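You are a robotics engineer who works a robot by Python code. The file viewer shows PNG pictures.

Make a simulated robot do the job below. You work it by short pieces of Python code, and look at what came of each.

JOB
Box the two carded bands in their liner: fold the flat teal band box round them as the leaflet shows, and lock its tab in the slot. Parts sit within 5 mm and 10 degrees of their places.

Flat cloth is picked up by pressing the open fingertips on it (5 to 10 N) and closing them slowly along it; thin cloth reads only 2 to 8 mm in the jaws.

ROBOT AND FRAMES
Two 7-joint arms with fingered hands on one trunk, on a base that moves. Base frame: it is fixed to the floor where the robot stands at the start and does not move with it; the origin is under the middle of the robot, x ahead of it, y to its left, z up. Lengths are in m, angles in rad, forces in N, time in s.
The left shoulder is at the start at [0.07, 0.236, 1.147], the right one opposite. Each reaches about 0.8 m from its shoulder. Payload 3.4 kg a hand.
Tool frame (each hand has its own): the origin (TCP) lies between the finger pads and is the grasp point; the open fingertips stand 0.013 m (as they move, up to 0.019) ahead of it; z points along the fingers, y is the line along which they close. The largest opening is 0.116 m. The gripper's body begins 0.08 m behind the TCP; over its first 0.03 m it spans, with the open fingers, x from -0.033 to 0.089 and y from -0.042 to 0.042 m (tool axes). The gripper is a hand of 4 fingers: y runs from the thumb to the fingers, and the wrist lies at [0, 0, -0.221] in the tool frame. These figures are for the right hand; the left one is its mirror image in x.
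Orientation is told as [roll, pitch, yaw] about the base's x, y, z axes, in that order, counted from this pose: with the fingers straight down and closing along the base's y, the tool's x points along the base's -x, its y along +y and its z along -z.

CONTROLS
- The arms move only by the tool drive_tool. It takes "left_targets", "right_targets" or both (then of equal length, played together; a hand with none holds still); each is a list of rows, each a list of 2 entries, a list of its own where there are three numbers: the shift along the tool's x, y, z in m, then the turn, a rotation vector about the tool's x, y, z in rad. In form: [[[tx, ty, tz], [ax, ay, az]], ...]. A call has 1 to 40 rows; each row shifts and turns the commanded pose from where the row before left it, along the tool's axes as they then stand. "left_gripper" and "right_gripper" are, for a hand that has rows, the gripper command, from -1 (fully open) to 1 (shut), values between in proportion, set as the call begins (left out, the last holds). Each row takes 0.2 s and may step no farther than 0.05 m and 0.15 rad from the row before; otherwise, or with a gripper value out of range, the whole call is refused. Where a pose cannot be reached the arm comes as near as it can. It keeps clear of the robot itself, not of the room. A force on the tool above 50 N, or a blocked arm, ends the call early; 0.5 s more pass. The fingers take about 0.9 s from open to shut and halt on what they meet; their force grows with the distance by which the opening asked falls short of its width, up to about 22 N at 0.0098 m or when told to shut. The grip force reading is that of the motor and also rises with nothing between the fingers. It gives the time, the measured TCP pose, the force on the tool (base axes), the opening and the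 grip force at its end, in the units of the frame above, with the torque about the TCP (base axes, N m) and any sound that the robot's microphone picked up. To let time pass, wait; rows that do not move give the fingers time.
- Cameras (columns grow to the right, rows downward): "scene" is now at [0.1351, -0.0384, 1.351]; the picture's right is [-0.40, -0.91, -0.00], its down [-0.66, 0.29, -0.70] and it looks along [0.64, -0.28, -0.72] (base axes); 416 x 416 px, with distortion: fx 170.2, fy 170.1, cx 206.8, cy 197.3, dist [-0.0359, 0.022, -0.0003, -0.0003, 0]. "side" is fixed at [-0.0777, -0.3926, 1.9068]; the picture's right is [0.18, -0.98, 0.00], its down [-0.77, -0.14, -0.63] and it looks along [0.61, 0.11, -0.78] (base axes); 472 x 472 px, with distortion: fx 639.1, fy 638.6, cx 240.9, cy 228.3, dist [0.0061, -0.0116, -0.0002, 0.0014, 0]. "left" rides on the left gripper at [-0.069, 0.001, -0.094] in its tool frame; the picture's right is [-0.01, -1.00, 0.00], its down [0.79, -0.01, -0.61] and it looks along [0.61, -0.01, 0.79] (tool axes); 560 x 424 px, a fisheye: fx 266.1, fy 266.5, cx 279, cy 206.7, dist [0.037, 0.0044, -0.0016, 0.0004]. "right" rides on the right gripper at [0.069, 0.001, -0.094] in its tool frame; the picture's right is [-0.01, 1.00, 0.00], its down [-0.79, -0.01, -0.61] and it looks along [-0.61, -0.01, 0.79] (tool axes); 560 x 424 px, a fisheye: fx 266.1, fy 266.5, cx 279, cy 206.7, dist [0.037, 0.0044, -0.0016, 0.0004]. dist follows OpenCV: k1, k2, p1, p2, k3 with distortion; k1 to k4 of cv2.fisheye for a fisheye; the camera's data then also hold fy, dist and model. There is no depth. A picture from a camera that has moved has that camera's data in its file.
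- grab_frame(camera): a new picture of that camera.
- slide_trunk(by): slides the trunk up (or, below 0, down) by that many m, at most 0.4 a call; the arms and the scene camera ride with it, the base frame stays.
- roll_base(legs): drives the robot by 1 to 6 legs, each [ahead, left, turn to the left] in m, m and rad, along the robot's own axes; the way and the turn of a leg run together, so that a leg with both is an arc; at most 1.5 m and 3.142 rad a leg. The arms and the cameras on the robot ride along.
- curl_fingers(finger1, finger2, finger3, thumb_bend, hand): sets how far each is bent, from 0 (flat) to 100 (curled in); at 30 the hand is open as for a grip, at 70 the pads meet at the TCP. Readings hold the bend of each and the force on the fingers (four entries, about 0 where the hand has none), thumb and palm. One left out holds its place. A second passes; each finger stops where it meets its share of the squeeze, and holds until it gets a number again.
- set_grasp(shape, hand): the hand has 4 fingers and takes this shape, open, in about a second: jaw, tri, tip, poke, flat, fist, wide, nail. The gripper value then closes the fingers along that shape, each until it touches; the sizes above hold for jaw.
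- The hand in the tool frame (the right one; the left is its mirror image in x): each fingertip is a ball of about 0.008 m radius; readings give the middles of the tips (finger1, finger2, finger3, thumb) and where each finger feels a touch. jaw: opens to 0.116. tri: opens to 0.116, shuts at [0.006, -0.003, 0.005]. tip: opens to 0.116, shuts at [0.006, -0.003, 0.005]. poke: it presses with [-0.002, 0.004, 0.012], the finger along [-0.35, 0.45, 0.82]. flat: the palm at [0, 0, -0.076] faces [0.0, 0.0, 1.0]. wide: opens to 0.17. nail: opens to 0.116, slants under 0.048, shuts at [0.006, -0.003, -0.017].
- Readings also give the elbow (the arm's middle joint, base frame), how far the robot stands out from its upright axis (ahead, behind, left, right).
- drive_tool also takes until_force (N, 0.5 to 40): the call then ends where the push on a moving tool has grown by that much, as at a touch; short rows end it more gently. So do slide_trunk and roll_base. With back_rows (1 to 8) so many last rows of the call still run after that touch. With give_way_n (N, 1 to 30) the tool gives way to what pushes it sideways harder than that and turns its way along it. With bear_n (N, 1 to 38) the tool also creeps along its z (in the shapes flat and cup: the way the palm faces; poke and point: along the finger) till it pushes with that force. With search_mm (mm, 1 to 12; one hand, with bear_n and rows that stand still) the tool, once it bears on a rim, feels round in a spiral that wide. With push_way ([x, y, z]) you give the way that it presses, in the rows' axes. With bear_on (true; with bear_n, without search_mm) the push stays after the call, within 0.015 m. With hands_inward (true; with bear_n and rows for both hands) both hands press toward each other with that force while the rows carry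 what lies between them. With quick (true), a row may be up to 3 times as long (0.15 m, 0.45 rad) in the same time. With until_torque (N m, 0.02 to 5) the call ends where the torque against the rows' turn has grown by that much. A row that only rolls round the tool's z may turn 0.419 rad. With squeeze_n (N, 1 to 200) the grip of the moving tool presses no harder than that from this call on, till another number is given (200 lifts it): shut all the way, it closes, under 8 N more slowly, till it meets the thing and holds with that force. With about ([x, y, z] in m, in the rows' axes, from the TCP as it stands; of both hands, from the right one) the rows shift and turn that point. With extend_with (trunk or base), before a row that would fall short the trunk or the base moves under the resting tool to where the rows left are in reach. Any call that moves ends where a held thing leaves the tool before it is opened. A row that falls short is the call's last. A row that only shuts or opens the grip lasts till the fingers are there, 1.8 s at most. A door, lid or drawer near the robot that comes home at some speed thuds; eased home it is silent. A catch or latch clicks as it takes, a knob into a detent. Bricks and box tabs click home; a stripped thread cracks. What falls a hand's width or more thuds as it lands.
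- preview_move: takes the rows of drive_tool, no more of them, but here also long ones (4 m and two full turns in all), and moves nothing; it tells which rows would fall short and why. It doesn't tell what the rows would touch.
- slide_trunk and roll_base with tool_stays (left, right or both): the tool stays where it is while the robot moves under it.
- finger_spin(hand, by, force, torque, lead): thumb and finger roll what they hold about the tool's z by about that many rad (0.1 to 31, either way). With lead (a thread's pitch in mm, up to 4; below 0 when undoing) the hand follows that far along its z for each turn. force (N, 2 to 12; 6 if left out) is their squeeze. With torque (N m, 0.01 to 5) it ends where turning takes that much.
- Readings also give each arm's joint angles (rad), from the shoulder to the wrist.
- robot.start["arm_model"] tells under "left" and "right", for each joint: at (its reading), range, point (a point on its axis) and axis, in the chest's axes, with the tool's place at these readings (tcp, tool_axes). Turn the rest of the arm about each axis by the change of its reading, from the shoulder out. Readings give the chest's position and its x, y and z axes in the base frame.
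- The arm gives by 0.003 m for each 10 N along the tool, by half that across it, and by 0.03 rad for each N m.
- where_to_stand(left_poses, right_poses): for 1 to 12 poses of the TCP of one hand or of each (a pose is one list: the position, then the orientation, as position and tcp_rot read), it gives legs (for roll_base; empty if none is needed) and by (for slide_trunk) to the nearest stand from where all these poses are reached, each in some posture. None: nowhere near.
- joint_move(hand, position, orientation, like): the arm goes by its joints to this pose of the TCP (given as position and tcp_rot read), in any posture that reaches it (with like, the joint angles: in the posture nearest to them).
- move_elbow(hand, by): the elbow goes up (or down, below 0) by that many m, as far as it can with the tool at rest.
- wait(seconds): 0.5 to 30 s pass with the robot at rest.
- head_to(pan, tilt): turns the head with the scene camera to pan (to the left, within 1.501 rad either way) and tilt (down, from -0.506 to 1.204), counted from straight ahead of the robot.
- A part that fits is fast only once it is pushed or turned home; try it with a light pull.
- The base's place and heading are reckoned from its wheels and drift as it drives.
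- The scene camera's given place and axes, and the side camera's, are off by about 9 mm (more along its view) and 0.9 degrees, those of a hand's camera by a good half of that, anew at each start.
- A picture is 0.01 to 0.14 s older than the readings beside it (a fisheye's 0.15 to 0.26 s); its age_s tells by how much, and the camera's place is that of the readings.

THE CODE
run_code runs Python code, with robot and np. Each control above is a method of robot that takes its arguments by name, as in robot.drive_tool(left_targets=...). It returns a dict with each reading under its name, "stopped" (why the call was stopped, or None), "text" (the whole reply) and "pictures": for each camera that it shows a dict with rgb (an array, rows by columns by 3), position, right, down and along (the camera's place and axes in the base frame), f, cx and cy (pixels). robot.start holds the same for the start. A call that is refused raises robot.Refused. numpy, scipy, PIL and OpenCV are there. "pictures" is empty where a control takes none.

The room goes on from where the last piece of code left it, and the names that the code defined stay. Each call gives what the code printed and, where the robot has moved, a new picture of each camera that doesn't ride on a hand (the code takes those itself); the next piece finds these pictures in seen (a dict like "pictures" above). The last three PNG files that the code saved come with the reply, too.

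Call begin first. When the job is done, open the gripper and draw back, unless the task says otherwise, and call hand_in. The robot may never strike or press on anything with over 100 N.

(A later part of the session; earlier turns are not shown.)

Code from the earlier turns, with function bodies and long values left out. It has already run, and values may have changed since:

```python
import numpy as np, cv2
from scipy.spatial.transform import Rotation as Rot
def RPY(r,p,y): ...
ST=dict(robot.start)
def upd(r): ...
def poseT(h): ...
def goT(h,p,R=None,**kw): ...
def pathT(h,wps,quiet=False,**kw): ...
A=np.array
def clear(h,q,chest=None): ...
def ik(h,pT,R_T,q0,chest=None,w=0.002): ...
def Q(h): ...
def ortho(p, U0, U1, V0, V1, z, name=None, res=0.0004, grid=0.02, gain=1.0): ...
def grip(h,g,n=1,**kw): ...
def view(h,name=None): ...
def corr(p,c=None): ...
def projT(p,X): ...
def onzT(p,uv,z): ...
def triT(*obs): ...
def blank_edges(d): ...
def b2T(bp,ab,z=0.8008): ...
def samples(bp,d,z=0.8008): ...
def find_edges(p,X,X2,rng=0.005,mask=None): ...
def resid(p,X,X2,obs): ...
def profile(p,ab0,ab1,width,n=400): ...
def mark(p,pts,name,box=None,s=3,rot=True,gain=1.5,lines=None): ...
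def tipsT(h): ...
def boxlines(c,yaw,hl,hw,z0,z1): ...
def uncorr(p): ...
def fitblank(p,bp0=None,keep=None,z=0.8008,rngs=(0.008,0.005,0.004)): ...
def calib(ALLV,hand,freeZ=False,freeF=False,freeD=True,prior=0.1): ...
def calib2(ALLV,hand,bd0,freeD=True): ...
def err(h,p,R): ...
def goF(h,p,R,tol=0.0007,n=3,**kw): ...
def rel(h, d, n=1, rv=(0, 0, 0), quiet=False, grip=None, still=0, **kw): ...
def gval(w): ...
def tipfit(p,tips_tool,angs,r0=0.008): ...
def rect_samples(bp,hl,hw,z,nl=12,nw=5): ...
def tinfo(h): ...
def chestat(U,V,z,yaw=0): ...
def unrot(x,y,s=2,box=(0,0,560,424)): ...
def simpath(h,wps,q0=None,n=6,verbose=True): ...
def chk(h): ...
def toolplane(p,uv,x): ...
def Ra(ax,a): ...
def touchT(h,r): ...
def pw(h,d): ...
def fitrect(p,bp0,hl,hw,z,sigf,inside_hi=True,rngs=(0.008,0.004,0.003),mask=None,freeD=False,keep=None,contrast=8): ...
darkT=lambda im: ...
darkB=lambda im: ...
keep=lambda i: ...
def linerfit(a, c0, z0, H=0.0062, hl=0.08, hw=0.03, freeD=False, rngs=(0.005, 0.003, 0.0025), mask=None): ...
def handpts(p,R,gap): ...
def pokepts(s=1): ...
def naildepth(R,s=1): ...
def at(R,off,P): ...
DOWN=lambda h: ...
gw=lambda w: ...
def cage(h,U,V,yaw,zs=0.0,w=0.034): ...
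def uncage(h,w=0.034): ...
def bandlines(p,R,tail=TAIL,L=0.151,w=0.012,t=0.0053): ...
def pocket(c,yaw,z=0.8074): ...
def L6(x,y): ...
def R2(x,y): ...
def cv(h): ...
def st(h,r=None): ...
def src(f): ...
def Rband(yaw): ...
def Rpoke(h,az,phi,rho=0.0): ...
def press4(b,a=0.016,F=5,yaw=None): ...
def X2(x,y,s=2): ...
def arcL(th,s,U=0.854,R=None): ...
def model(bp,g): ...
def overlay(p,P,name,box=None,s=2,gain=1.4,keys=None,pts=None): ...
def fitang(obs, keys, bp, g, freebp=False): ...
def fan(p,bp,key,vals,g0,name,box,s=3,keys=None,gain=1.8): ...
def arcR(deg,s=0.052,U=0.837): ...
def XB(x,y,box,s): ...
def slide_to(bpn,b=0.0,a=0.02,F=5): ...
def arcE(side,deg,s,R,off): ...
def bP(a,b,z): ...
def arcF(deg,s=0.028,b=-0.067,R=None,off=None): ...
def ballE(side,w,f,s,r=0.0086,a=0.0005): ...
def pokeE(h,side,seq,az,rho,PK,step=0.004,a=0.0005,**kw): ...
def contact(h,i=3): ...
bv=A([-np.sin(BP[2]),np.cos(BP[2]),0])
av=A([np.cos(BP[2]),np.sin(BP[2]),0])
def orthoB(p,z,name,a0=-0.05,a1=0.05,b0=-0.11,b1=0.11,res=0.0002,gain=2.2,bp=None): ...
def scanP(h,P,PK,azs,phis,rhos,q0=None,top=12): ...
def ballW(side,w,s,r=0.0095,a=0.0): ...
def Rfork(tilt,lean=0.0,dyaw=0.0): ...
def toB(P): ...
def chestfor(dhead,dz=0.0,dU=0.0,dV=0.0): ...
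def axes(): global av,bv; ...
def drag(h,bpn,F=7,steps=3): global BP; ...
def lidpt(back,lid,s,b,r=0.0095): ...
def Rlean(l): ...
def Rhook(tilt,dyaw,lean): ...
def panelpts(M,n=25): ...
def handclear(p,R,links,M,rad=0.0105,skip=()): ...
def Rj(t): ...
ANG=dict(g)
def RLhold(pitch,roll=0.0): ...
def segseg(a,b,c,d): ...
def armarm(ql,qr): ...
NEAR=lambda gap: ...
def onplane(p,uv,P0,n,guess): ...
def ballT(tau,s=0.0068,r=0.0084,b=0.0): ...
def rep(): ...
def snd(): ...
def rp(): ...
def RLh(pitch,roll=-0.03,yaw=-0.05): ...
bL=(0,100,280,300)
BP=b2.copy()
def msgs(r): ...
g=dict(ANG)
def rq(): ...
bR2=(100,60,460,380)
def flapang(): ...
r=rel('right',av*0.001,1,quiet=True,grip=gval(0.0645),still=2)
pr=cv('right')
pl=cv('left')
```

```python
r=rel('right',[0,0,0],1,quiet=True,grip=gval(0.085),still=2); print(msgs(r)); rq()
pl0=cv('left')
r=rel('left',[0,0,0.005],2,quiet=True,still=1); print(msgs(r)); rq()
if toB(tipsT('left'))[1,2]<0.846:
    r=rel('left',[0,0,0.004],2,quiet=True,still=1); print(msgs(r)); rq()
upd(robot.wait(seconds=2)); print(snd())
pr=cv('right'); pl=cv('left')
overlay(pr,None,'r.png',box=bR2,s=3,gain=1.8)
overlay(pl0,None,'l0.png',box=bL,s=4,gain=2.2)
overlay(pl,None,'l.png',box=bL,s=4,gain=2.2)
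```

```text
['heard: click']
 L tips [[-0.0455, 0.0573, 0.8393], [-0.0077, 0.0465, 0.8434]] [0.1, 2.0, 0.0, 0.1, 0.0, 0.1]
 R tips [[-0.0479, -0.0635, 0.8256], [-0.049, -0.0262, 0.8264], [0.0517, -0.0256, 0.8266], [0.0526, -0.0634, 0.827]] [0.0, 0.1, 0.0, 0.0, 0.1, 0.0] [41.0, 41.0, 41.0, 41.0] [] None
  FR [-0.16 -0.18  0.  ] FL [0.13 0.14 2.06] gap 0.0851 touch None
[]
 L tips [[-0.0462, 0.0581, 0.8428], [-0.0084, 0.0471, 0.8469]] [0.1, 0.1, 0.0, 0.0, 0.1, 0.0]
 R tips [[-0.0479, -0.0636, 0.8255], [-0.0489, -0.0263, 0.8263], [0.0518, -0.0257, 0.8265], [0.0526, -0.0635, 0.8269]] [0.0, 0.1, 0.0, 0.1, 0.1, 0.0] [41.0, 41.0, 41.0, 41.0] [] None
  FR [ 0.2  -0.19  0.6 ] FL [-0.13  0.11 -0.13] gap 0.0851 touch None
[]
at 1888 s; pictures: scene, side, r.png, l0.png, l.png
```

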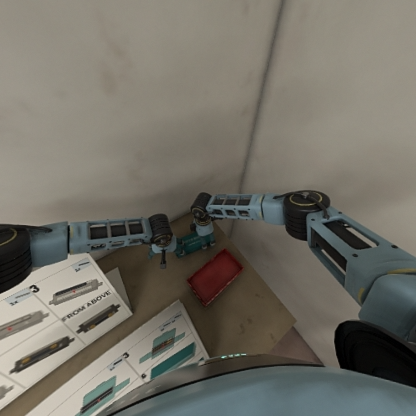

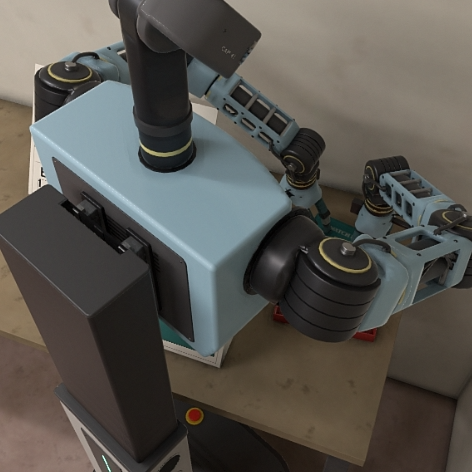

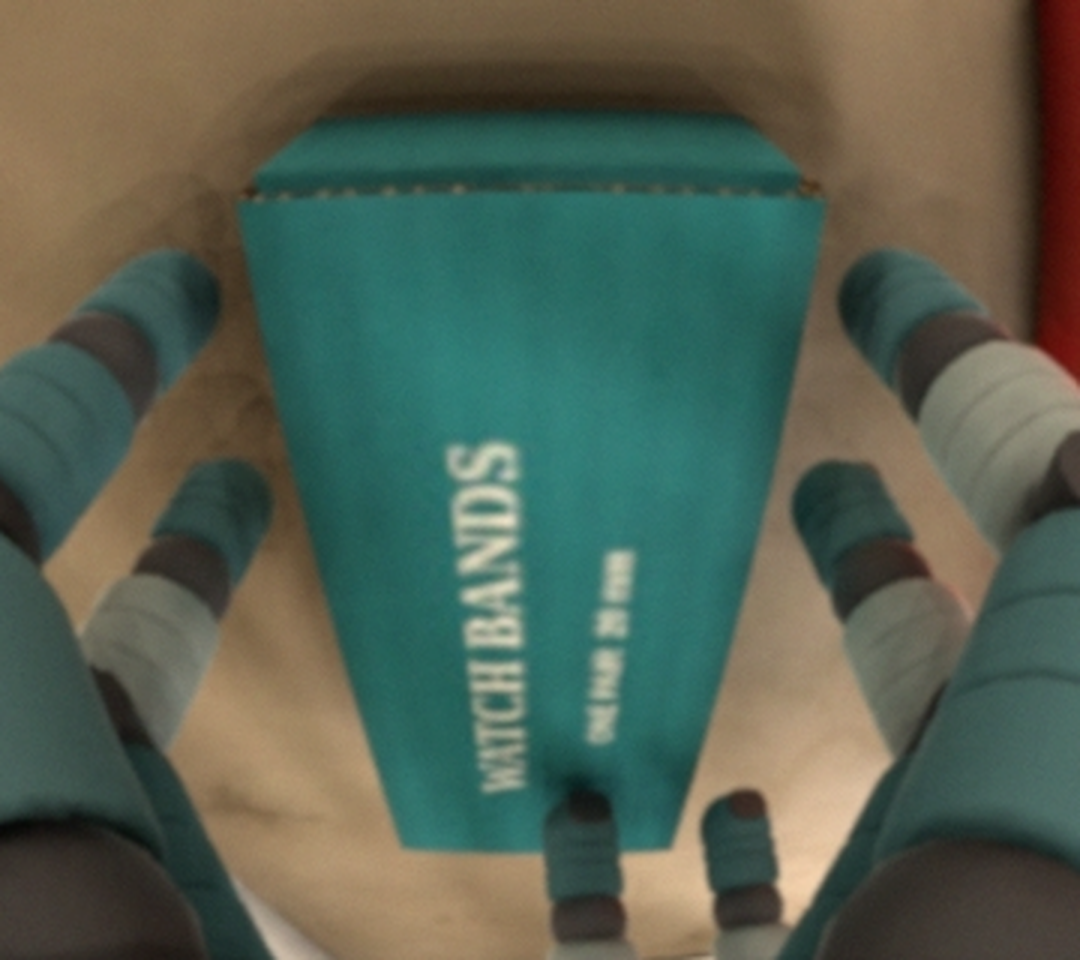

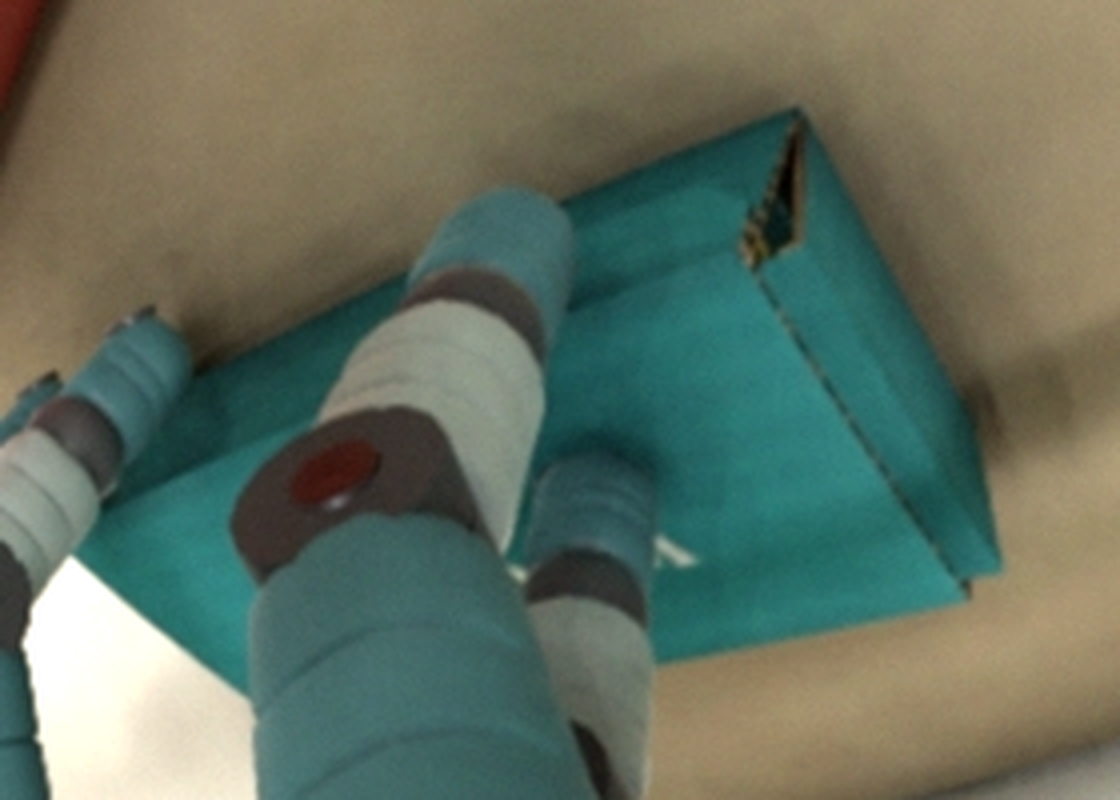

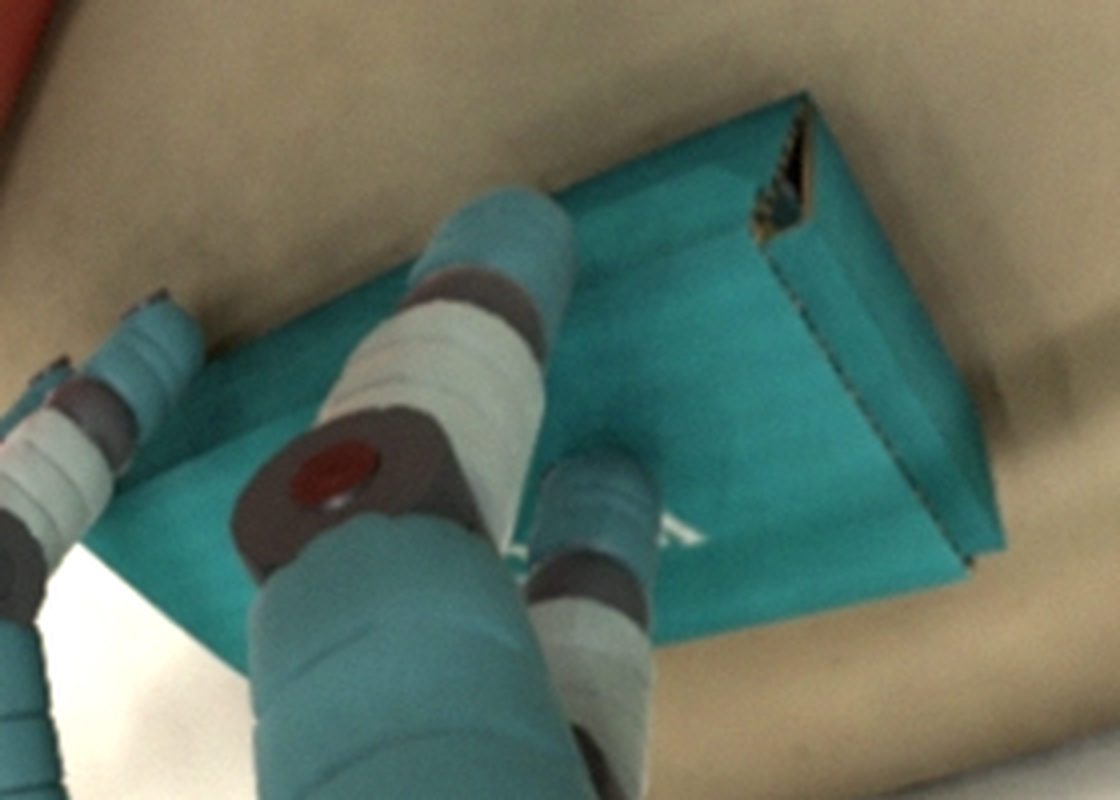

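```python
r=rel('right',[0,0,0.06],3,quiet=True,until_force=4); print(msgs(r))
r=rel('left',[0,0,0.06],3,quiet=True,until_force=4); print(msgs(r))
r=rel('right',[0,0,0],1,quiet=True,grip=-1,squeeze_n=200); rp()
print(clear('left',Q('left')),clear('right',Q('right')))
for az,tl in ((0.5,0.8),(0.7,0.9),(0.35,0.8),(0.5,1.0)):
    yaw=BP[2]+az
    fw=A([np.cos(yaw),np.sin(yaw),0]); lf=A([-np.sin(yaw),np.cos(yaw),0])
    Rv=Ra(lf,-tl)@RPY(0,0,yaw)
    pv=bP(-0.034,0,0.872)-fw*0.025
    cam=pv+Rv@A([0.069,0,-0.094])
    print(az,tl,'cam',toB(cam[None]).round(3),'tips',toB(A([pv+Rv@A([sx*0.019,sy*0.066,0.005]) for sx in (1,-1) for sy in (1,-1)])).round(3).tolist())
    q=simpath('right',[(pv+A([0,0,0.03]),Rv),(pv,Rv)],n=10); print(armarm(Q('left'),q))
```

```text
[]
[]
 L tips [[-0.0467, 0.0571, 0.904], [-0.0089, 0.0461, 0.9081]] [0.0, 0.1, 0.1, 0.0, 0.0, 0.0]
 R tips [[-0.0634, -0.0647, 0.8865], [-0.0634, -0.0268, 0.8867], [0.0699, -0.0254, 0.8858], [0.0692, -0.065, 0.8865]] [0.0, 0.0, 0.1, 0.0, 0.0, 0.0] [30.0, 30.0, 30.0, 29.0] [] None
(np.float64(0.08), 'fore-leaflet') (np.float64(0.099), 'wrist-wall')
0.5 0.8 cam [[-0.157 -0.067  0.888]] tips [[-0.096, 0.041, 0.855], [-0.033, -0.075, 0.855], [-0.073, 0.054, 0.882], [-0.01, -0.062, 0.882]]
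[ 0.8096 -0.3059  0.902 ] 0.0002 [ 0.25  0.77 -0.99  2.03 -2.84  0.74  2.02] 0.02 (np.float64(0.1), 'cam-table') worst (np.float64(0.1), 'cam-table')
[ 0.8096 -0.3059  0.872 ] 0.0 [ 0.11  0.67 -0.86  1.93 -2.84  0.69  1.86] 0.02 (np.float64(0.07), 'cam-table') worst (np.float64(0.07), 'cam-table')
[(np.float64(0.089), 'fing', 'fing'), (np.float64(0.114), 'neck', 'fing'), (np.float64(0.115), 'neck', 'neck')]
0.7 0.9 cam [[-0.142 -0.091  0.876]] tips [[-0.102, 0.029, 0.854], [-0.017, -0.072, 0.854], [-0.084, 0.045, 0.884], [0.001, -0.056, 0.884]]
[ 0.8118 -0.3103  0.902 ] 0.0 [ 0.52  0.92 -1.27  1.95 -2.64  0.4   1.92] 0.22 (np.float64(0.087), 'cam-table') worst (np.float64(0.087), 'cam-table')
[ 0.8118 -0.3103  0.872 ] 0.0 [ 0.48  0.87 -1.28  1.85 -2.68  0.33  1.91] 0.18 (np.float64(0.057), 'cam-table') worst (np.float64(0.057), 'cam-table')
[(np.float64(0.096), 'fing', 'fing'), (np.float64(0.122), 'neck', 'fing'), (np.float64(0.133), 'fing', 'neck')]
0.35 0.8 cam [[-0.166 -0.048  0.888]] tips [[-0.089, 0.05, 0.855], [-0.044, -0.074, 0.855], [-0.064, 0.059, 0.882], [-0.019, -0.065, 0.882]]
[ 0.8086 -0.3023  0.902 ] 0.0205 [-0.27  0.19 -0.35  2.04 -2.84  0.92  1.33] 0.02 (np.float64(0.097), 'cam-table') worst (np.float64(0.097), 'cam-table')
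[ 0.8086 -0.3023  0.872 ] 0.0164 [-0.39 -0.17 -0.15  1.94 -2.84  0.88  0.89] 0.02 (np.float64(0.063), 'cam-table') worst (np.float64(0.063), 'cam-table')
[(np.float64(0.093), 'fing', 'fing'), (np.float64(0.119), 'neck', 'fing'), (np.float64(0.119), 'neck', 'neck')]
0.5 1.0 cam [[-0.158 -0.068  0.865]] tips [[-0.093, 0.043, 0.853], [-0.03, -0.073, 0.853], [-0.075, 0.053, 0.885], [-0.012, -0.063, 0.885]]
[ 0.8096 -0.3059  0.902 ] 0.0001 [-0.11  0.63 -0.66  1.99 -2.84  0.49  1.7 ] 0.02 (np.float64(0.075), 'cam-table') worst (np.float64(0.075), 'cam-table')
[ 0.8096 -0.3059  0.872 ] 0.0 [-0.11  0.59 -0.68  1.88 -2.84  0.41  1.66] 0.02 (np.float64(0.045), 'cam-table') worst (np.float64(0.045), 'cam-table')
[(np.float64(0.093), 'fing', 'fing'), (np.float64(0.12), 'neck', 'fing'), (np.float64(0.131), 'fing', 'neck')]
at 1895 s; pictures: scene, side
```

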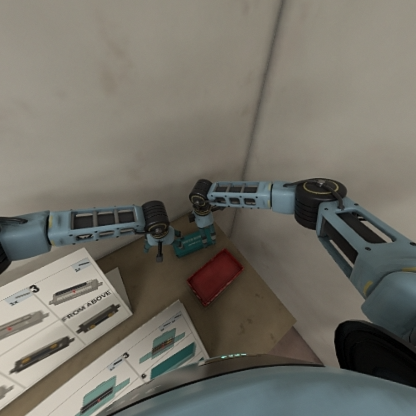

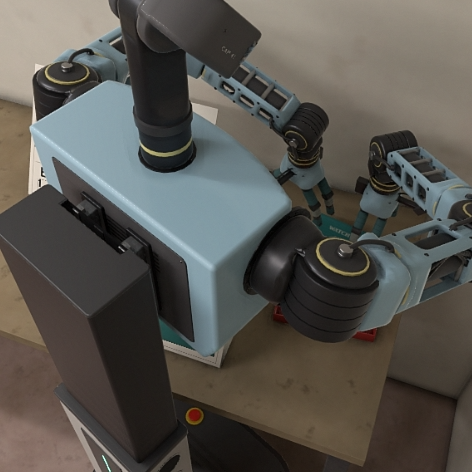

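```python
pL,RL=poseT('left'); q=simpath('left',[(pL+A([0,0.02,0.05]),RL)])
r=rel('left',[0,0.02,0.05],2,quiet=True,until_force=4); print(msgs(r))
az,tl=0.75,0.85
yaw=BP[2]+az; fw=A([np.cos(yaw),np.sin(yaw),0]); lf=A([-np.sin(yaw),np.cos(yaw),0])
Rv=Ra(lf,-tl)@RPY(0,0,yaw); pv=bP(-0.034,0,0.874)-fw*0.015
p0,Rc=poseT('right')
wps=[(p0+A([-0.03,0,0.02]),Rc),(pv+A([0,0,0.035]),Rv),(pv,Rv)]
q=simpath('right',wps,n=10); print(armarm(Q('left'),q))
r=pathT('right',wps,quiet=True); print(msgs(r)); upd(robot.wait(seconds=0.5)); rp()
pr=cv('right'); g=dict(ANG); g.update(flap=82,front=88,lid=90)
uv=np.array(projT(pr,bP(-0.034,0,0.818)[None]))[0]; print(uv)
u,v=int(uv[0]),int(uv[1]); bx=(max(0,u-110),max(0,v-70),min(560,u+110),min(424,v+70))
overlay(pr,None,'r0.png',s=2,gain=1.8)
overlay(pr,None,'r.png',box=bx,s=5,gain=2.8)
overlay(pr,model(BP,g),'r2.png',box=bx,s=5,gain=2.8,keys=['front','flap','tab','slot'])
```

```text
[ 0.8735 -0.1669  0.9648] 0.0 [ 1.49  0.54 -1.85  1.84 -1.89  1.31  2.85] 0.15 (np.float64(0.107), 'fore-leaflet') worst (np.float64(0.084), 'fore-leaflet')
[]
[ 0.8334 -0.3474  0.9113] 0.0 [ 1.29  0.48 -1.73  1.52 -1.82  1.28  0.89] 0.73 (np.float64(0.125), 'wrist-wall') worst (np.float64(0.1), 'wrist-wall')
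[ 0.8207 -0.3056  0.909 ] 0.0 [ 0.68  0.91 -1.39  1.94 -2.49  0.44  1.85] 0.37 (np.float64(0.101), 'cam-table') worst (np.float64(0.1), 'wrist-wall')
[ 0.8207 -0.3056  0.874 ] 0.0 [ 0.64  0.86 -1.41  1.82 -2.52  0.37  1.83] 0.34 (np.float64(0.066), 'cam-table') worst (np.float64(0.066), 'cam-table')
[(np.float64(0.126), 'fing', 'fing'), (np.float64(0.145), 'fing', 'neck'), (np.float64(0.159), 'neck', 'neck')]
[]
 L tips [[-0.0501, 0.076, 0.9548], [-0.0123, 0.0651, 0.9589]] [0.0, 0.0, 0.1, 0.0, 0.0, 0.0]
 R tips [[-0.1015, 0.0321, 0.8605], [-0.0833, 0.0488, 0.8892], [0.0086, -0.0478, 0.889], [-0.0114, -0.0652, 0.8596]] [0.0, 0.1, 0.0, 0.1, 0.0, 0.0] [30.0, 30.0, 30.0, 28.0] [] None
[274.4968  96.0593]
at 1902 s; pictures: scene, side, r0.png, r.png, r2.png
```

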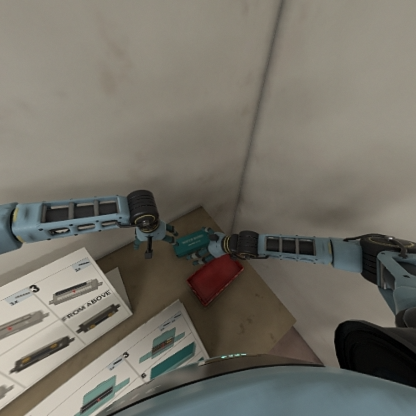

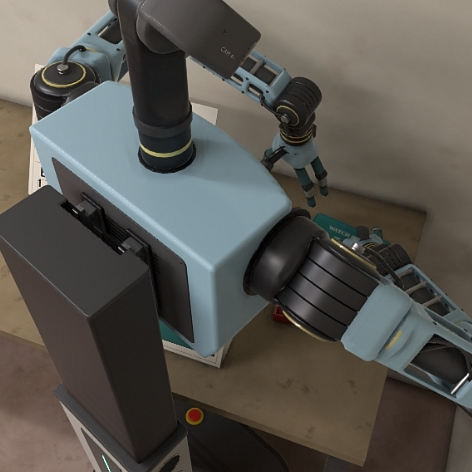

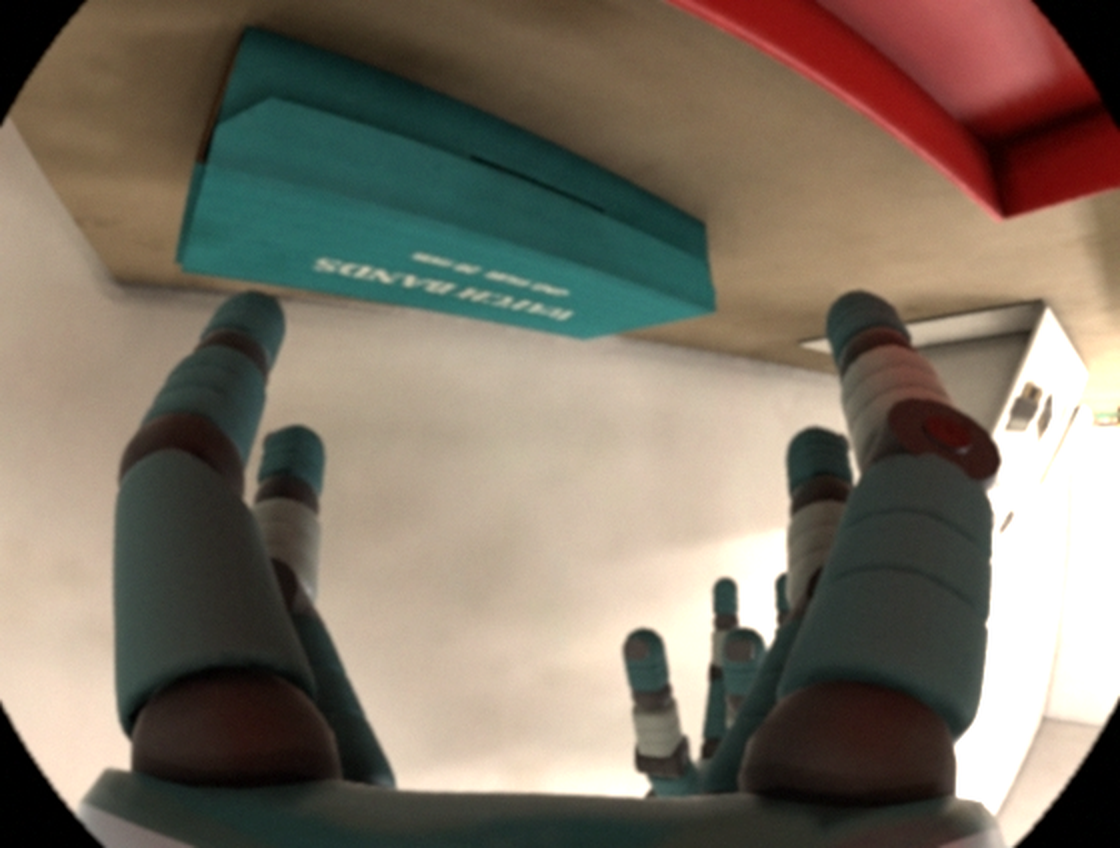

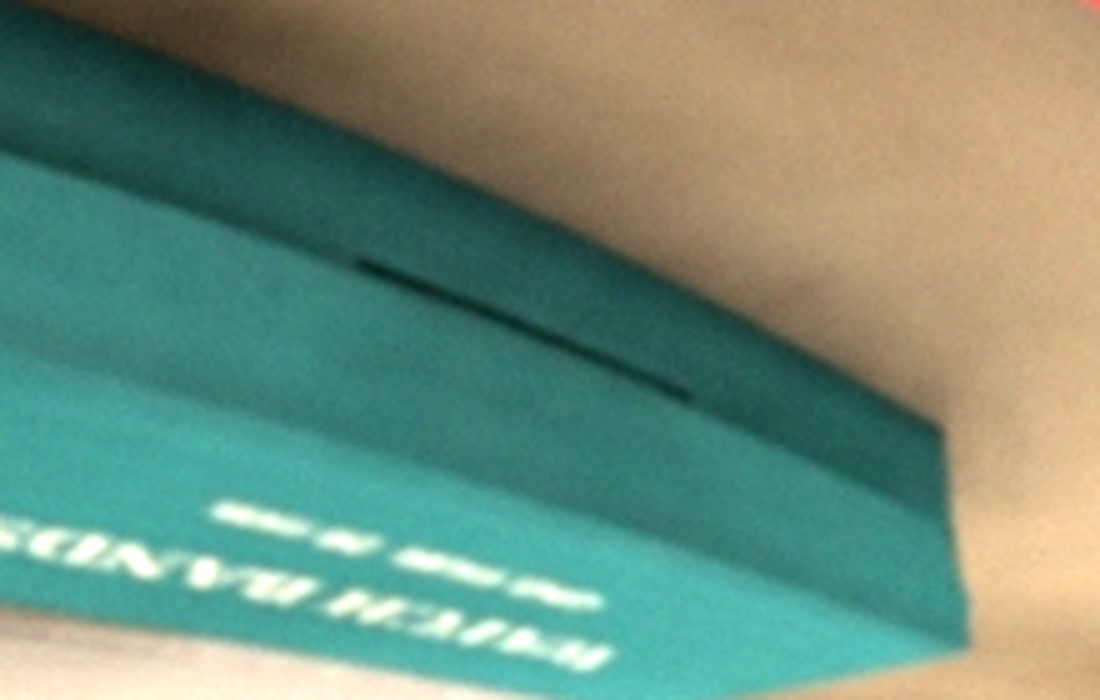

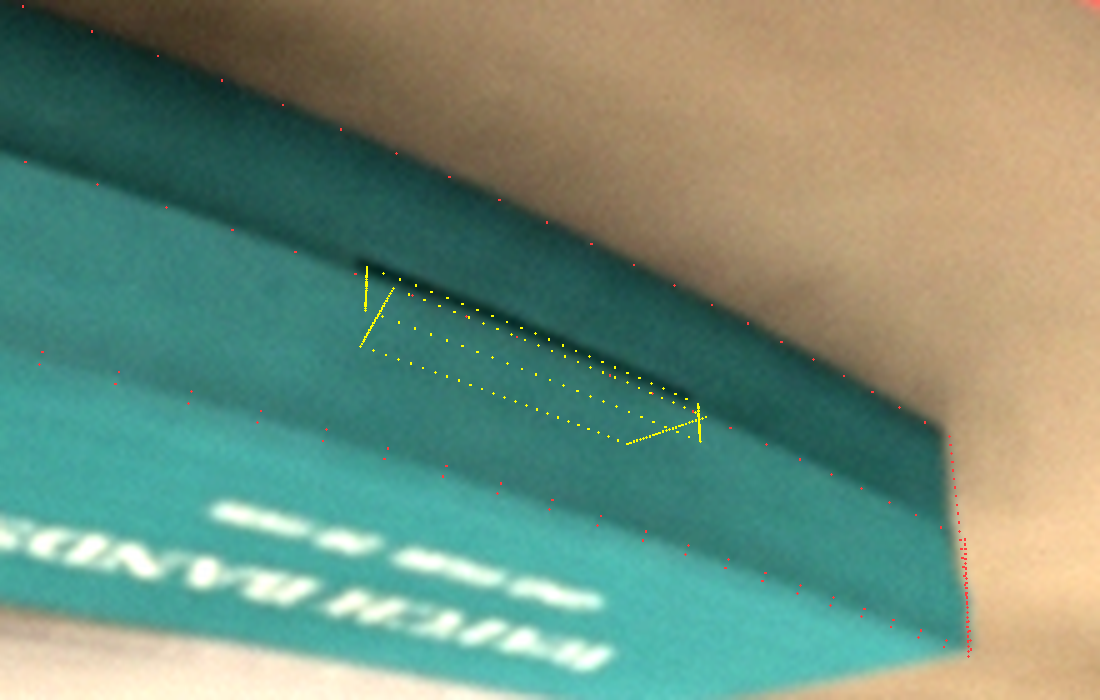

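```python
ANG.update(flap=82,front=88,lid=90)
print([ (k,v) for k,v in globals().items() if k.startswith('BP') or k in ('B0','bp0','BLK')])
# right: back to the gripping pose
R0=Rj(0.0); pg=bP(0.0,-0.052,0.831)
p0,Rc=poseT('right')
wr=[(p0+A([0,0,0.035]),Rc),(bP(-0.02,-0.055,0.91),R0),(pg+A([0,0,0.04]),R0),(pg,R0)]
qr=simpath('right',wr,n=8)
gapL=0.08; TH=A([0.0,-(gapL/2+0.008),0.005])
for roll,yw in ((0.35,-0.05),(0.35,-0.15),(0.42,-0.05)):
    Rn=RLh(0.0,roll,yw)
    p1=at(Rn,TH,bP(0,0.108,0.819)); p2=at(Rn,TH,bP(0,0.086,0.819))
    print(roll,yw,'tips',toB(A([p2+Rn@A([sx*0.019,sy*(gapL/2+0.008),0.005]) for sx in (1,-1) for sy in (1,-1)])).round(3).tolist())
    q=simpath('left',[(p1+A([0,0,0.05]),Rn),(p1,Rn),(p2,Rn)]); print(armarm(q,qr))
```

```text
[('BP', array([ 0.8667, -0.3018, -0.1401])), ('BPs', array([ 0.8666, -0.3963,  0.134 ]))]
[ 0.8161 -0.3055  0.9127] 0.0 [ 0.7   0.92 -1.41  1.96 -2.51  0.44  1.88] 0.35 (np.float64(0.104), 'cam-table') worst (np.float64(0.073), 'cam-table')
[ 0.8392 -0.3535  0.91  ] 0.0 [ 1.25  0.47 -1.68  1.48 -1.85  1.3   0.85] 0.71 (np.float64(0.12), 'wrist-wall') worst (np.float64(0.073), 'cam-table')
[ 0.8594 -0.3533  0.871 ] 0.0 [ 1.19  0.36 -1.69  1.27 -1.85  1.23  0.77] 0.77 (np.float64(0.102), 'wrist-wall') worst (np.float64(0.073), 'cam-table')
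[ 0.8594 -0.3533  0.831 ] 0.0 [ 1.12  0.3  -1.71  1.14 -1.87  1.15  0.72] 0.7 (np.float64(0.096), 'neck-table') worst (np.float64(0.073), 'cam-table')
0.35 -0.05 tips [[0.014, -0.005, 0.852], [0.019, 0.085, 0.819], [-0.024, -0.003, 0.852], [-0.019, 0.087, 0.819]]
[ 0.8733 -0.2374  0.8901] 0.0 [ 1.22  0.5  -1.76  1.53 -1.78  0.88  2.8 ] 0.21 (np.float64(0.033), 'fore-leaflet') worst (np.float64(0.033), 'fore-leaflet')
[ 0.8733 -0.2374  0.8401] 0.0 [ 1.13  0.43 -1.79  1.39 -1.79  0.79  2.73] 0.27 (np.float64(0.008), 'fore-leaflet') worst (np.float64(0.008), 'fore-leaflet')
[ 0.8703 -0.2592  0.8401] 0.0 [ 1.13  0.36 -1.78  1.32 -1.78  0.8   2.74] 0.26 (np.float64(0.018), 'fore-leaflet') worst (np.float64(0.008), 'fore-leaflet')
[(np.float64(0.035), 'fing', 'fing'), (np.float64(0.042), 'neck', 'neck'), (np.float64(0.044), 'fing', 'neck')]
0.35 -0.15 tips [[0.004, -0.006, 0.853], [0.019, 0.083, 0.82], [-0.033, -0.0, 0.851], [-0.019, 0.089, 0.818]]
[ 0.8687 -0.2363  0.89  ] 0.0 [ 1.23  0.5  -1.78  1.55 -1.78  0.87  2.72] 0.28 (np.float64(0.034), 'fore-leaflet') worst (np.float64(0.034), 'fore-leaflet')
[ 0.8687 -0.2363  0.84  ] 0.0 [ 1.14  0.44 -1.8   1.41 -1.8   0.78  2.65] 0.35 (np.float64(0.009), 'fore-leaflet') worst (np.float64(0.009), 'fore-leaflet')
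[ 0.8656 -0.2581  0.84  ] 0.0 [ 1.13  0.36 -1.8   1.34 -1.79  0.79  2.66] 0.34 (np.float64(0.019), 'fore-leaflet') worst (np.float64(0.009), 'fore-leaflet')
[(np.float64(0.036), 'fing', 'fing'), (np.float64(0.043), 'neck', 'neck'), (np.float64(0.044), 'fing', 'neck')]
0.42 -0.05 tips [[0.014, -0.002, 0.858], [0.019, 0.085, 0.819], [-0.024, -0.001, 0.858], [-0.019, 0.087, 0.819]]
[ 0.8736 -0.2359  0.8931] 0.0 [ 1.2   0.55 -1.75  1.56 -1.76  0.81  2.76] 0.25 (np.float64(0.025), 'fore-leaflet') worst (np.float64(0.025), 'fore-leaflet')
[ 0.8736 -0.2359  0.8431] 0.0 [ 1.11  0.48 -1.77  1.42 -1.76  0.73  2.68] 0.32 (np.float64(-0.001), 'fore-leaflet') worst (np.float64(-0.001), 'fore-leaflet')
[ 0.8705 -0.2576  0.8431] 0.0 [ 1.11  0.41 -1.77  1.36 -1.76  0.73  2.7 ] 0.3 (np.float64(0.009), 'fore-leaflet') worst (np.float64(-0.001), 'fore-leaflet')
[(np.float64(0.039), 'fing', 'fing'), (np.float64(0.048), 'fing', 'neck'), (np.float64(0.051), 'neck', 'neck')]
at 1902 s; pictures: none, as the robot has not moved
```

```python
r=pathT('right',wr[:3],quiet=True,grip=gval(0.09)); print(msgs(r))
r=upd(robot.set_grasp(shape='poke',hand='left')); print(ST['left_fingertips'],ST['left_bend'])
PK=A(ST['left_fingertips'])[np.argmax(A(ST['left_fingertips'])[:,2])]; print(PK)
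for roll,yw,pit in ((0.0,-0.1,0),(0.1,-0.1,0),(0.0,-0.3,0.1),(0.05,-0.35,0.05)):
    Rn=RLh(pit,roll,yw)
    p1=at(Rn,PK,bP(0,0.105,0.818)); p2=at(Rn,PK,bP(0,0.086,0.818))
    print(roll,yw,pit,'tips',toB(A(ST['left_fingertips'])@Rn.T+p2).round(3).tolist(),'dir',(A([av,bv,[0,0,1]])@Rn@A([0.35,0.45,0.82])).round(2))
    q=simpath('left',[(p1+A([0,0,0.05]),Rn),(p1,Rn),(p2,Rn)]); print(armarm(q,qr))
pr=cv('right'); overlay(pr,model(BP,ANG),'r.png',box=(140,80,420,360),s=4,gain=1.8,keys=['lid','wr'])
```

```text
[]
[[-0.0188, 0.0114, -0.018], [0.0183, 0.011, -0.0186], [0.0197, -0.0122, -0.0171], [-0.0031, 0.0035, 0.0059]] [73.0, 73.0, 73.0, 15.0]
[-0.0031  0.0035  0.0059]
0.0 -0.1 0 tips [[-0.016, 0.08, 0.842], [0.021, 0.076, 0.842], [0.024, 0.099, 0.841], [0.0, 0.086, 0.818]] dir [ 0.3  -0.48 -0.82]
[ 0.8852 -0.1952  0.8739] 0.0 [ 1.29  0.36 -1.85  1.41 -1.79  1.16  2.82] 0.19 (np.float64(0.05), 'fore-leaflet') worst (np.float64(0.05), 'fore-leaflet')
[ 0.8852 -0.1952  0.8239] 0.0 [ 1.19  0.29 -1.88  1.26 -1.82  1.07  2.77] 0.23 (np.float64(0.027), 'fore-leaflet') worst (np.float64(0.027), 'fore-leaflet')
[ 0.8825 -0.214   0.8239] 0.0 [ 1.18  0.23 -1.87  1.19 -1.81  1.09  2.76] 0.24 (np.float64(0.037), 'fore-leaflet') worst (np.float64(0.027), 'fore-leaflet')
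[(np.float64(0.019), 'wrist', 'wrist'), (np.float64(0.025), 'fore', 'wrist'), (np.float64(0.03), 'neck', 'wrist')]
0.1 -0.1 0 tips [[-0.016, 0.082, 0.842], [0.021, 0.079, 0.843], [0.024, 0.102, 0.84], [0.0, 0.086, 0.818]] dir [ 0.3  -0.56 -0.77]
[ 0.8853 -0.1946  0.8736] 0.0 [ 1.27  0.44 -1.84  1.48 -1.8   1.07  2.79] 0.21 (np.float64(0.039), 'fore-leaflet') worst (np.float64(0.039), 'fore-leaflet')
[ 0.8853 -0.1946  0.8236] 0.0 [ 1.18  0.37 -1.86  1.32 -1.83  0.98  2.74] 0.26 (np.float64(0.013), 'fore-leaflet') worst (np.float64(0.013), 'fore-leaflet')
[ 0.8826 -0.2134  0.8236] 0.0 [ 1.17  0.31 -1.86  1.26 -1.82  0.99  2.74] 0.26 (np.float64(0.023), 'fore-leaflet') worst (np.float64(0.013), 'fore-leaflet')
[(np.float64(0.041), 'wrist', 'wrist'), (np.float64(0.048), 'fore', 'wrist'), (np.float64(0.053), 'neck', 'wrist')]
0.0 -0.3 0.1 tips [[-0.02, 0.083, 0.84], [0.016, 0.073, 0.844], [0.024, 0.094, 0.844], [0.0, 0.086, 0.818]] dir [ 0.28 -0.53 -0.8 ]
[ 0.885  -0.1959  0.8743] 0.0 [ 1.31  0.37 -1.91  1.5  -1.91  1.13  2.75] 0.25 (np.float64(0.054), 'fore-leaflet') worst (np.float64(0.054), 'fore-leaflet')
[ 0.885  -0.1959  0.8243] 0.0 [ 1.22  0.31 -1.94  1.35 -1.95  1.04  2.72] 0.28 (np.float64(0.031), 'fore-leaflet') worst (np.float64(0.031), 'fore-leaflet')
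[ 0.8824 -0.2147  0.8243] 0.0 [ 1.21  0.24 -1.93  1.29 -1.94  1.05  2.71] 0.29 (np.float64(0.041), 'fore-leaflet') worst (np.float64(0.031), 'fore-leaflet')
[(np.float64(0.023), 'fore', 'wrist'), (np.float64(0.025), 'wrist', 'wrist'), (np.float64(0.028), 'neck', 'wrist')]
0.05 -0.35 0.05 tips [[-0.019, 0.085, 0.841], [0.016, 0.073, 0.844], [0.026, 0.094, 0.842], [0.0, 0.086, 0.818]] dir [ 0.21 -0.58 -0.78]
[ 0.8855 -0.1959  0.874 ] 0.0 [ 1.3   0.4  -1.88  1.49 -1.85  1.09  2.62] 0.38 (np.float64(0.048), 'fore-leaflet') worst (np.float64(0.048), 'fore-leaflet')
[ 0.8855 -0.1959  0.824 ] 0.0 [ 1.21  0.34 -1.91  1.34 -1.88  1.    2.59] 0.42 (np.float64(0.023), 'fore-leaflet') worst (np.float64(0.023), 'fore-leaflet')
[ 0.8828 -0.2147  0.824 ] 0.0 [ 1.2   0.27 -1.9   1.28 -1.87  1.01  2.58] 0.42 (np.float64(0.033), 'fore-leaflet') worst (np.float64(0.023), 'fore-leaflet')
[(np.float64(0.032), 'wrist', 'wrist'), (np.float64(0.035), 'fore', 'wrist'), (np.float64(0.04), 'neck', 'wrist')]
at 1907 s; pictures: scene, side, r.png
```

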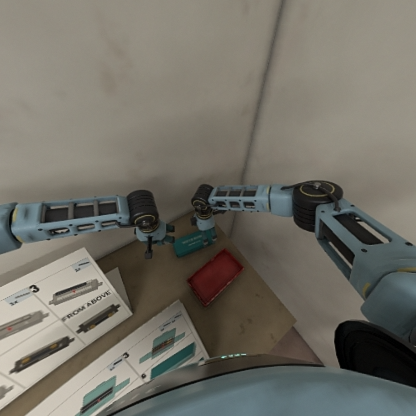

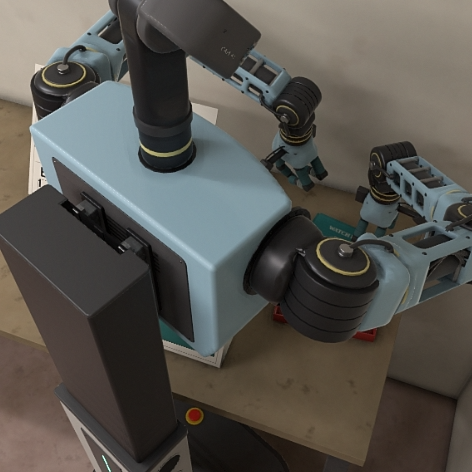

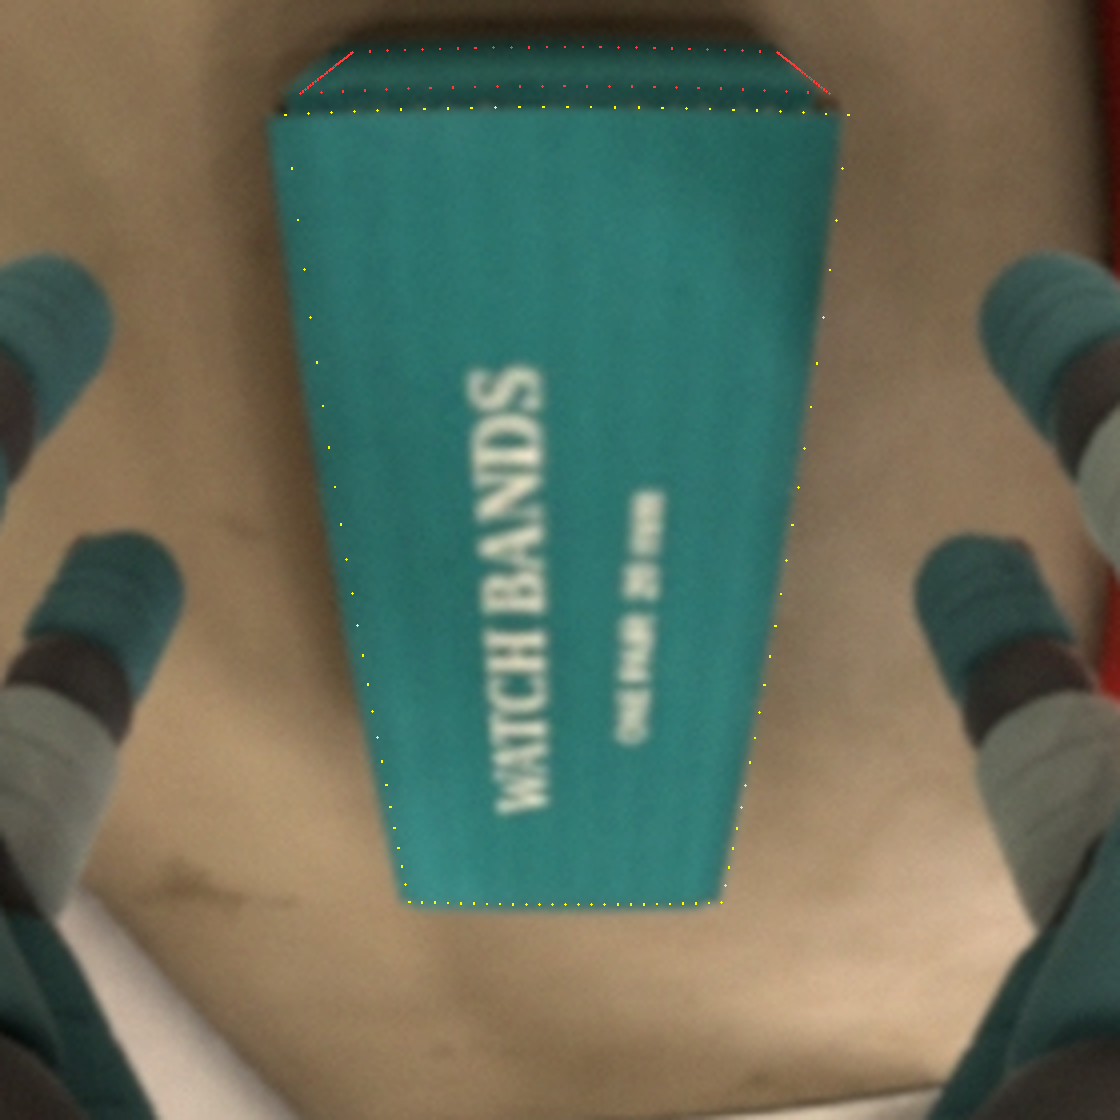

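```python
print(ST['trunk travel left (down, up)'])
cp,cR=np.array(ST['chest position']),np.array(ST['chest axes']).T
def simc(h,wps,dz,n=6):
    ch=(cp+A([0,0,dz]),cR); q=Q(h); p,R=poseT(h); worst=(9,''); q,e=ik(h,p+A([0,0,dz]),R,q,ch); p=p+A([0,0,dz])
    for p1,R1 in wps:
        rv=Rot.from_matrix(R.T@R1).as_rotvec()
        for s in np.linspace(0,1,n+1)[1:]:
            q,e=ik(h,p+(A(p1)-p)*s,R@Rot.from_rotvec(rv*s).as_matrix(),q,ch); c=clear(h,q,ch)
            if c[0]<worst[0]: worst=c
        p,R=A(p1),R1
    return q.round(2),round(e,4),c,worst
for dz in (0,0.05,0.09):
    print('dz',dz,'right',simc('right',[(pg,R0)],dz))
    for roll,yw,gp in ((0.35,-0.05,0.08),(0.28,-0.05,0.1)):
        Rn=RLh(0.0,roll,yw); TH=A([0.0,-(gp/2+0.008),0.005])
        for db in (0,-0.03):
            p1=at(Rn,TH,bP(0,0.102+db,0.821)); p2=at(Rn,TH,bP(0,0.086+db,0.821))
            print('  ',roll,gp,db,simc('left',[(p1+A([0,0,0.05]),Rn),(p1,Rn),(p2,Rn)],dz))
```

```text
[-0.811, 0.129]
dz 0 right (array([ 1.17,  0.3 , -1.79,  1.15, -1.81,  1.11,  0.74]), np.float64(0.0), (np.float64(0.096), 'neck-table'), (np.float64(0.096), 'neck-table'))
   0.35 0.08 0 (array([ 1.13,  0.36, -1.78,  1.34, -1.79,  0.8 ,  2.75]), np.float64(0.0), (np.float64(0.018), 'fore-leaflet'), (np.float64(0.011), 'fore-leaflet'))
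   0.35 0.08 -0.03 (array([ 1.12,  0.26, -1.76,  1.23, -1.78,  0.82,  2.75]), np.float64(0.0), (np.float64(0.033), 'fore-leaflet'), (np.float64(0.025), 'fore-leaflet'))
   0.28 0.1 0 (array([ 1.15,  0.28, -1.79,  1.27, -1.8 ,  0.88,  2.79]), np.float64(0.0), (np.float64(0.033), 'fore-leaflet'), (np.float64(0.025), 'fore-leaflet'))
   0.28 0.1 -0.03 (array([ 1.13,  0.17, -1.77,  1.15, -1.79,  0.89,  2.77]), np.float64(0.0), (np.float64(0.048), 'fore-leaflet'), (np.float64(0.04), 'fore-leaflet'))
dz 0.05 right (array([ 1.06,  0.2 , -1.8 ,  0.93, -1.81,  1.02,  0.65]), np.float64(0.0), (np.float64(0.096), 'neck-table'), (np.float64(0.096), 'neck-table'))
   0.35 0.08 0 (array([ 1.03,  0.28, -1.79,  1.14, -1.77,  0.73,  2.64]), np.float64(0.0), (np.float64(0.036), 'fore-leaflet'), (np.float64(0.027), 'fore-leaflet'))
   0.35 0.08 -0.03 (array([ 1.02,  0.17, -1.77,  1.03, -1.76,  0.74,  2.63]), np.float64(0.0), (np.float64(0.055), 'fore-leaflet'), (np.float64(0.044), 'fore-leaflet'))
   0.28 0.1 0 (array([ 1.05,  0.19, -1.8 ,  1.07, -1.79,  0.8 ,  2.68]), np.float64(0.0), (np.float64(0.054), 'fore-leaflet'), (np.float64(0.044), 'fore-leaflet'))
   0.28 0.1 -0.03 (array([ 1.03,  0.08, -1.78,  0.93, -1.77,  0.82,  2.65]), np.float64(0.0), (np.float64(0.074), 'fore-leaflet'), (np.float64(0.062), 'fore-leaflet'))
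dz 0.09 right (array([ 0.97,  0.07, -1.79,  0.65, -1.78,  0.95,  0.51]), np.float64(0.0), (np.float64(0.096), 'neck-table'), (np.float64(0.096), 'neck-table'))
   0.35 0.08 0 (array([ 0.94,  0.19, -1.77,  0.93, -1.72,  0.67,  2.5 ]), np.float64(0.0), (np.float64(0.052), 'fore-leaflet'), (np.float64(0.041), 'fore-leaflet'))
   0.35 0.08 -0.03 (array([ 0.92,  0.06, -1.74,  0.79, -1.7 ,  0.69,  2.46]), np.float64(0.0), (np.float64(0.075), 'fore-leaflet'), (np.float64(0.062), 'fore-leaflet'))
   0.28 0.1 0 (array([ 0.95,  0.1 , -1.78,  0.85, -1.74,  0.74,  2.54]), np.float64(0.0), (np.float64(0.073), 'fore-leaflet'), (np.float64(0.06), 'fore-leaflet'))
   0.28 0.1 -0.03 (array([ 0.93, -0.05, -1.75,  0.66, -1.71,  0.76,  2.47]), np.float64(0.0), (np.float64(0.081), 'wrist-wall'), (np.float64(0.077), 'wrist-wall'))
at 1907 s; pictures: none, as the robot has not moved
```

```python
r=upd(robot.slide_trunk(by=0.07)); print(msgs(r),ST['chest position'])
upd(robot.set_grasp(shape='jaw',hand='left'))
BP[:2]+=av[:2]*0.001
pg=bP(0.0,-0.052,0.862)
q=simpath('right',[(pg,R0),(pg-A([0,0,0.014]),R0)])
r=goT('right',pg,R0,quiet=True,grip=gval(0.03)); print(msgs(r)); upd(robot.wait(seconds=0.5)); rp()
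r=rel('right',[0,0,-0.016],8,quiet=True,until_force=2.5); print(msgs(r)); rq()
```

```text
[] [0.4008, -0.1785, 1.3736]
[ 0.8604 -0.3534  0.862 ] 0.0 [ 1.1   0.22 -1.82  0.99 -1.8   1.04  0.67] 0.63 (np.float64(0.103), 'wrist-wall') worst (np.float64(0.1), 'wrist-wall')
[ 0.8604 -0.3534  0.848 ] 0.0 [ 1.07  0.19 -1.82  0.91 -1.79  1.01  0.64] 0.59 (np.float64(0.104), 'wrist-wall') worst (np.float64(0.1), 'wrist-wall')
[]
 L tips [[-0.0497, 0.0762, 1.0226], [-0.0131, 0.0653, 1.0266]] [0.0, 0.1, 0.0, 0.0, 0.0, 0.1]
 R tips [[-0.0219, -0.0715, 0.857], [-0.0215, -0.0337, 0.8567], [0.0236, -0.0331, 0.8566], [0.0241, -0.0719, 0.8569]] [0.0, 0.1, 0.1, 0.0, 0.1, 0.1] [59.0, 59.0, 59.0, 60.0] [] None
["stopped in row 8 (right hand): the force on the tool changed by as much as was asked; the commanded pose now lies on the row's line, as far along as the tool got"]
 L tips [[-0.0497, 0.0762, 1.0227], [-0.0131, 0.0653, 1.0267]] [0.0, 0.0, 0.0, 0.0, 0.0, 0.0]
 R tips [[-0.023, -0.07, 0.8469], [-0.0225, -0.0322, 0.8467], [0.0226, -0.0317, 0.8467], [0.023, -0.0705, 0.8469]] [0.0, 0.2, 0.2, 0.0, 0.0, 0.1] [59.0, 59.0, 60.0, 60.0] [] None
  FR [-0.1  -0.38  0.2 ] FL [-0.35  0.05 -0.26] gap 0.0286 touch None
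at 1914 s; pictures: scene, side
```

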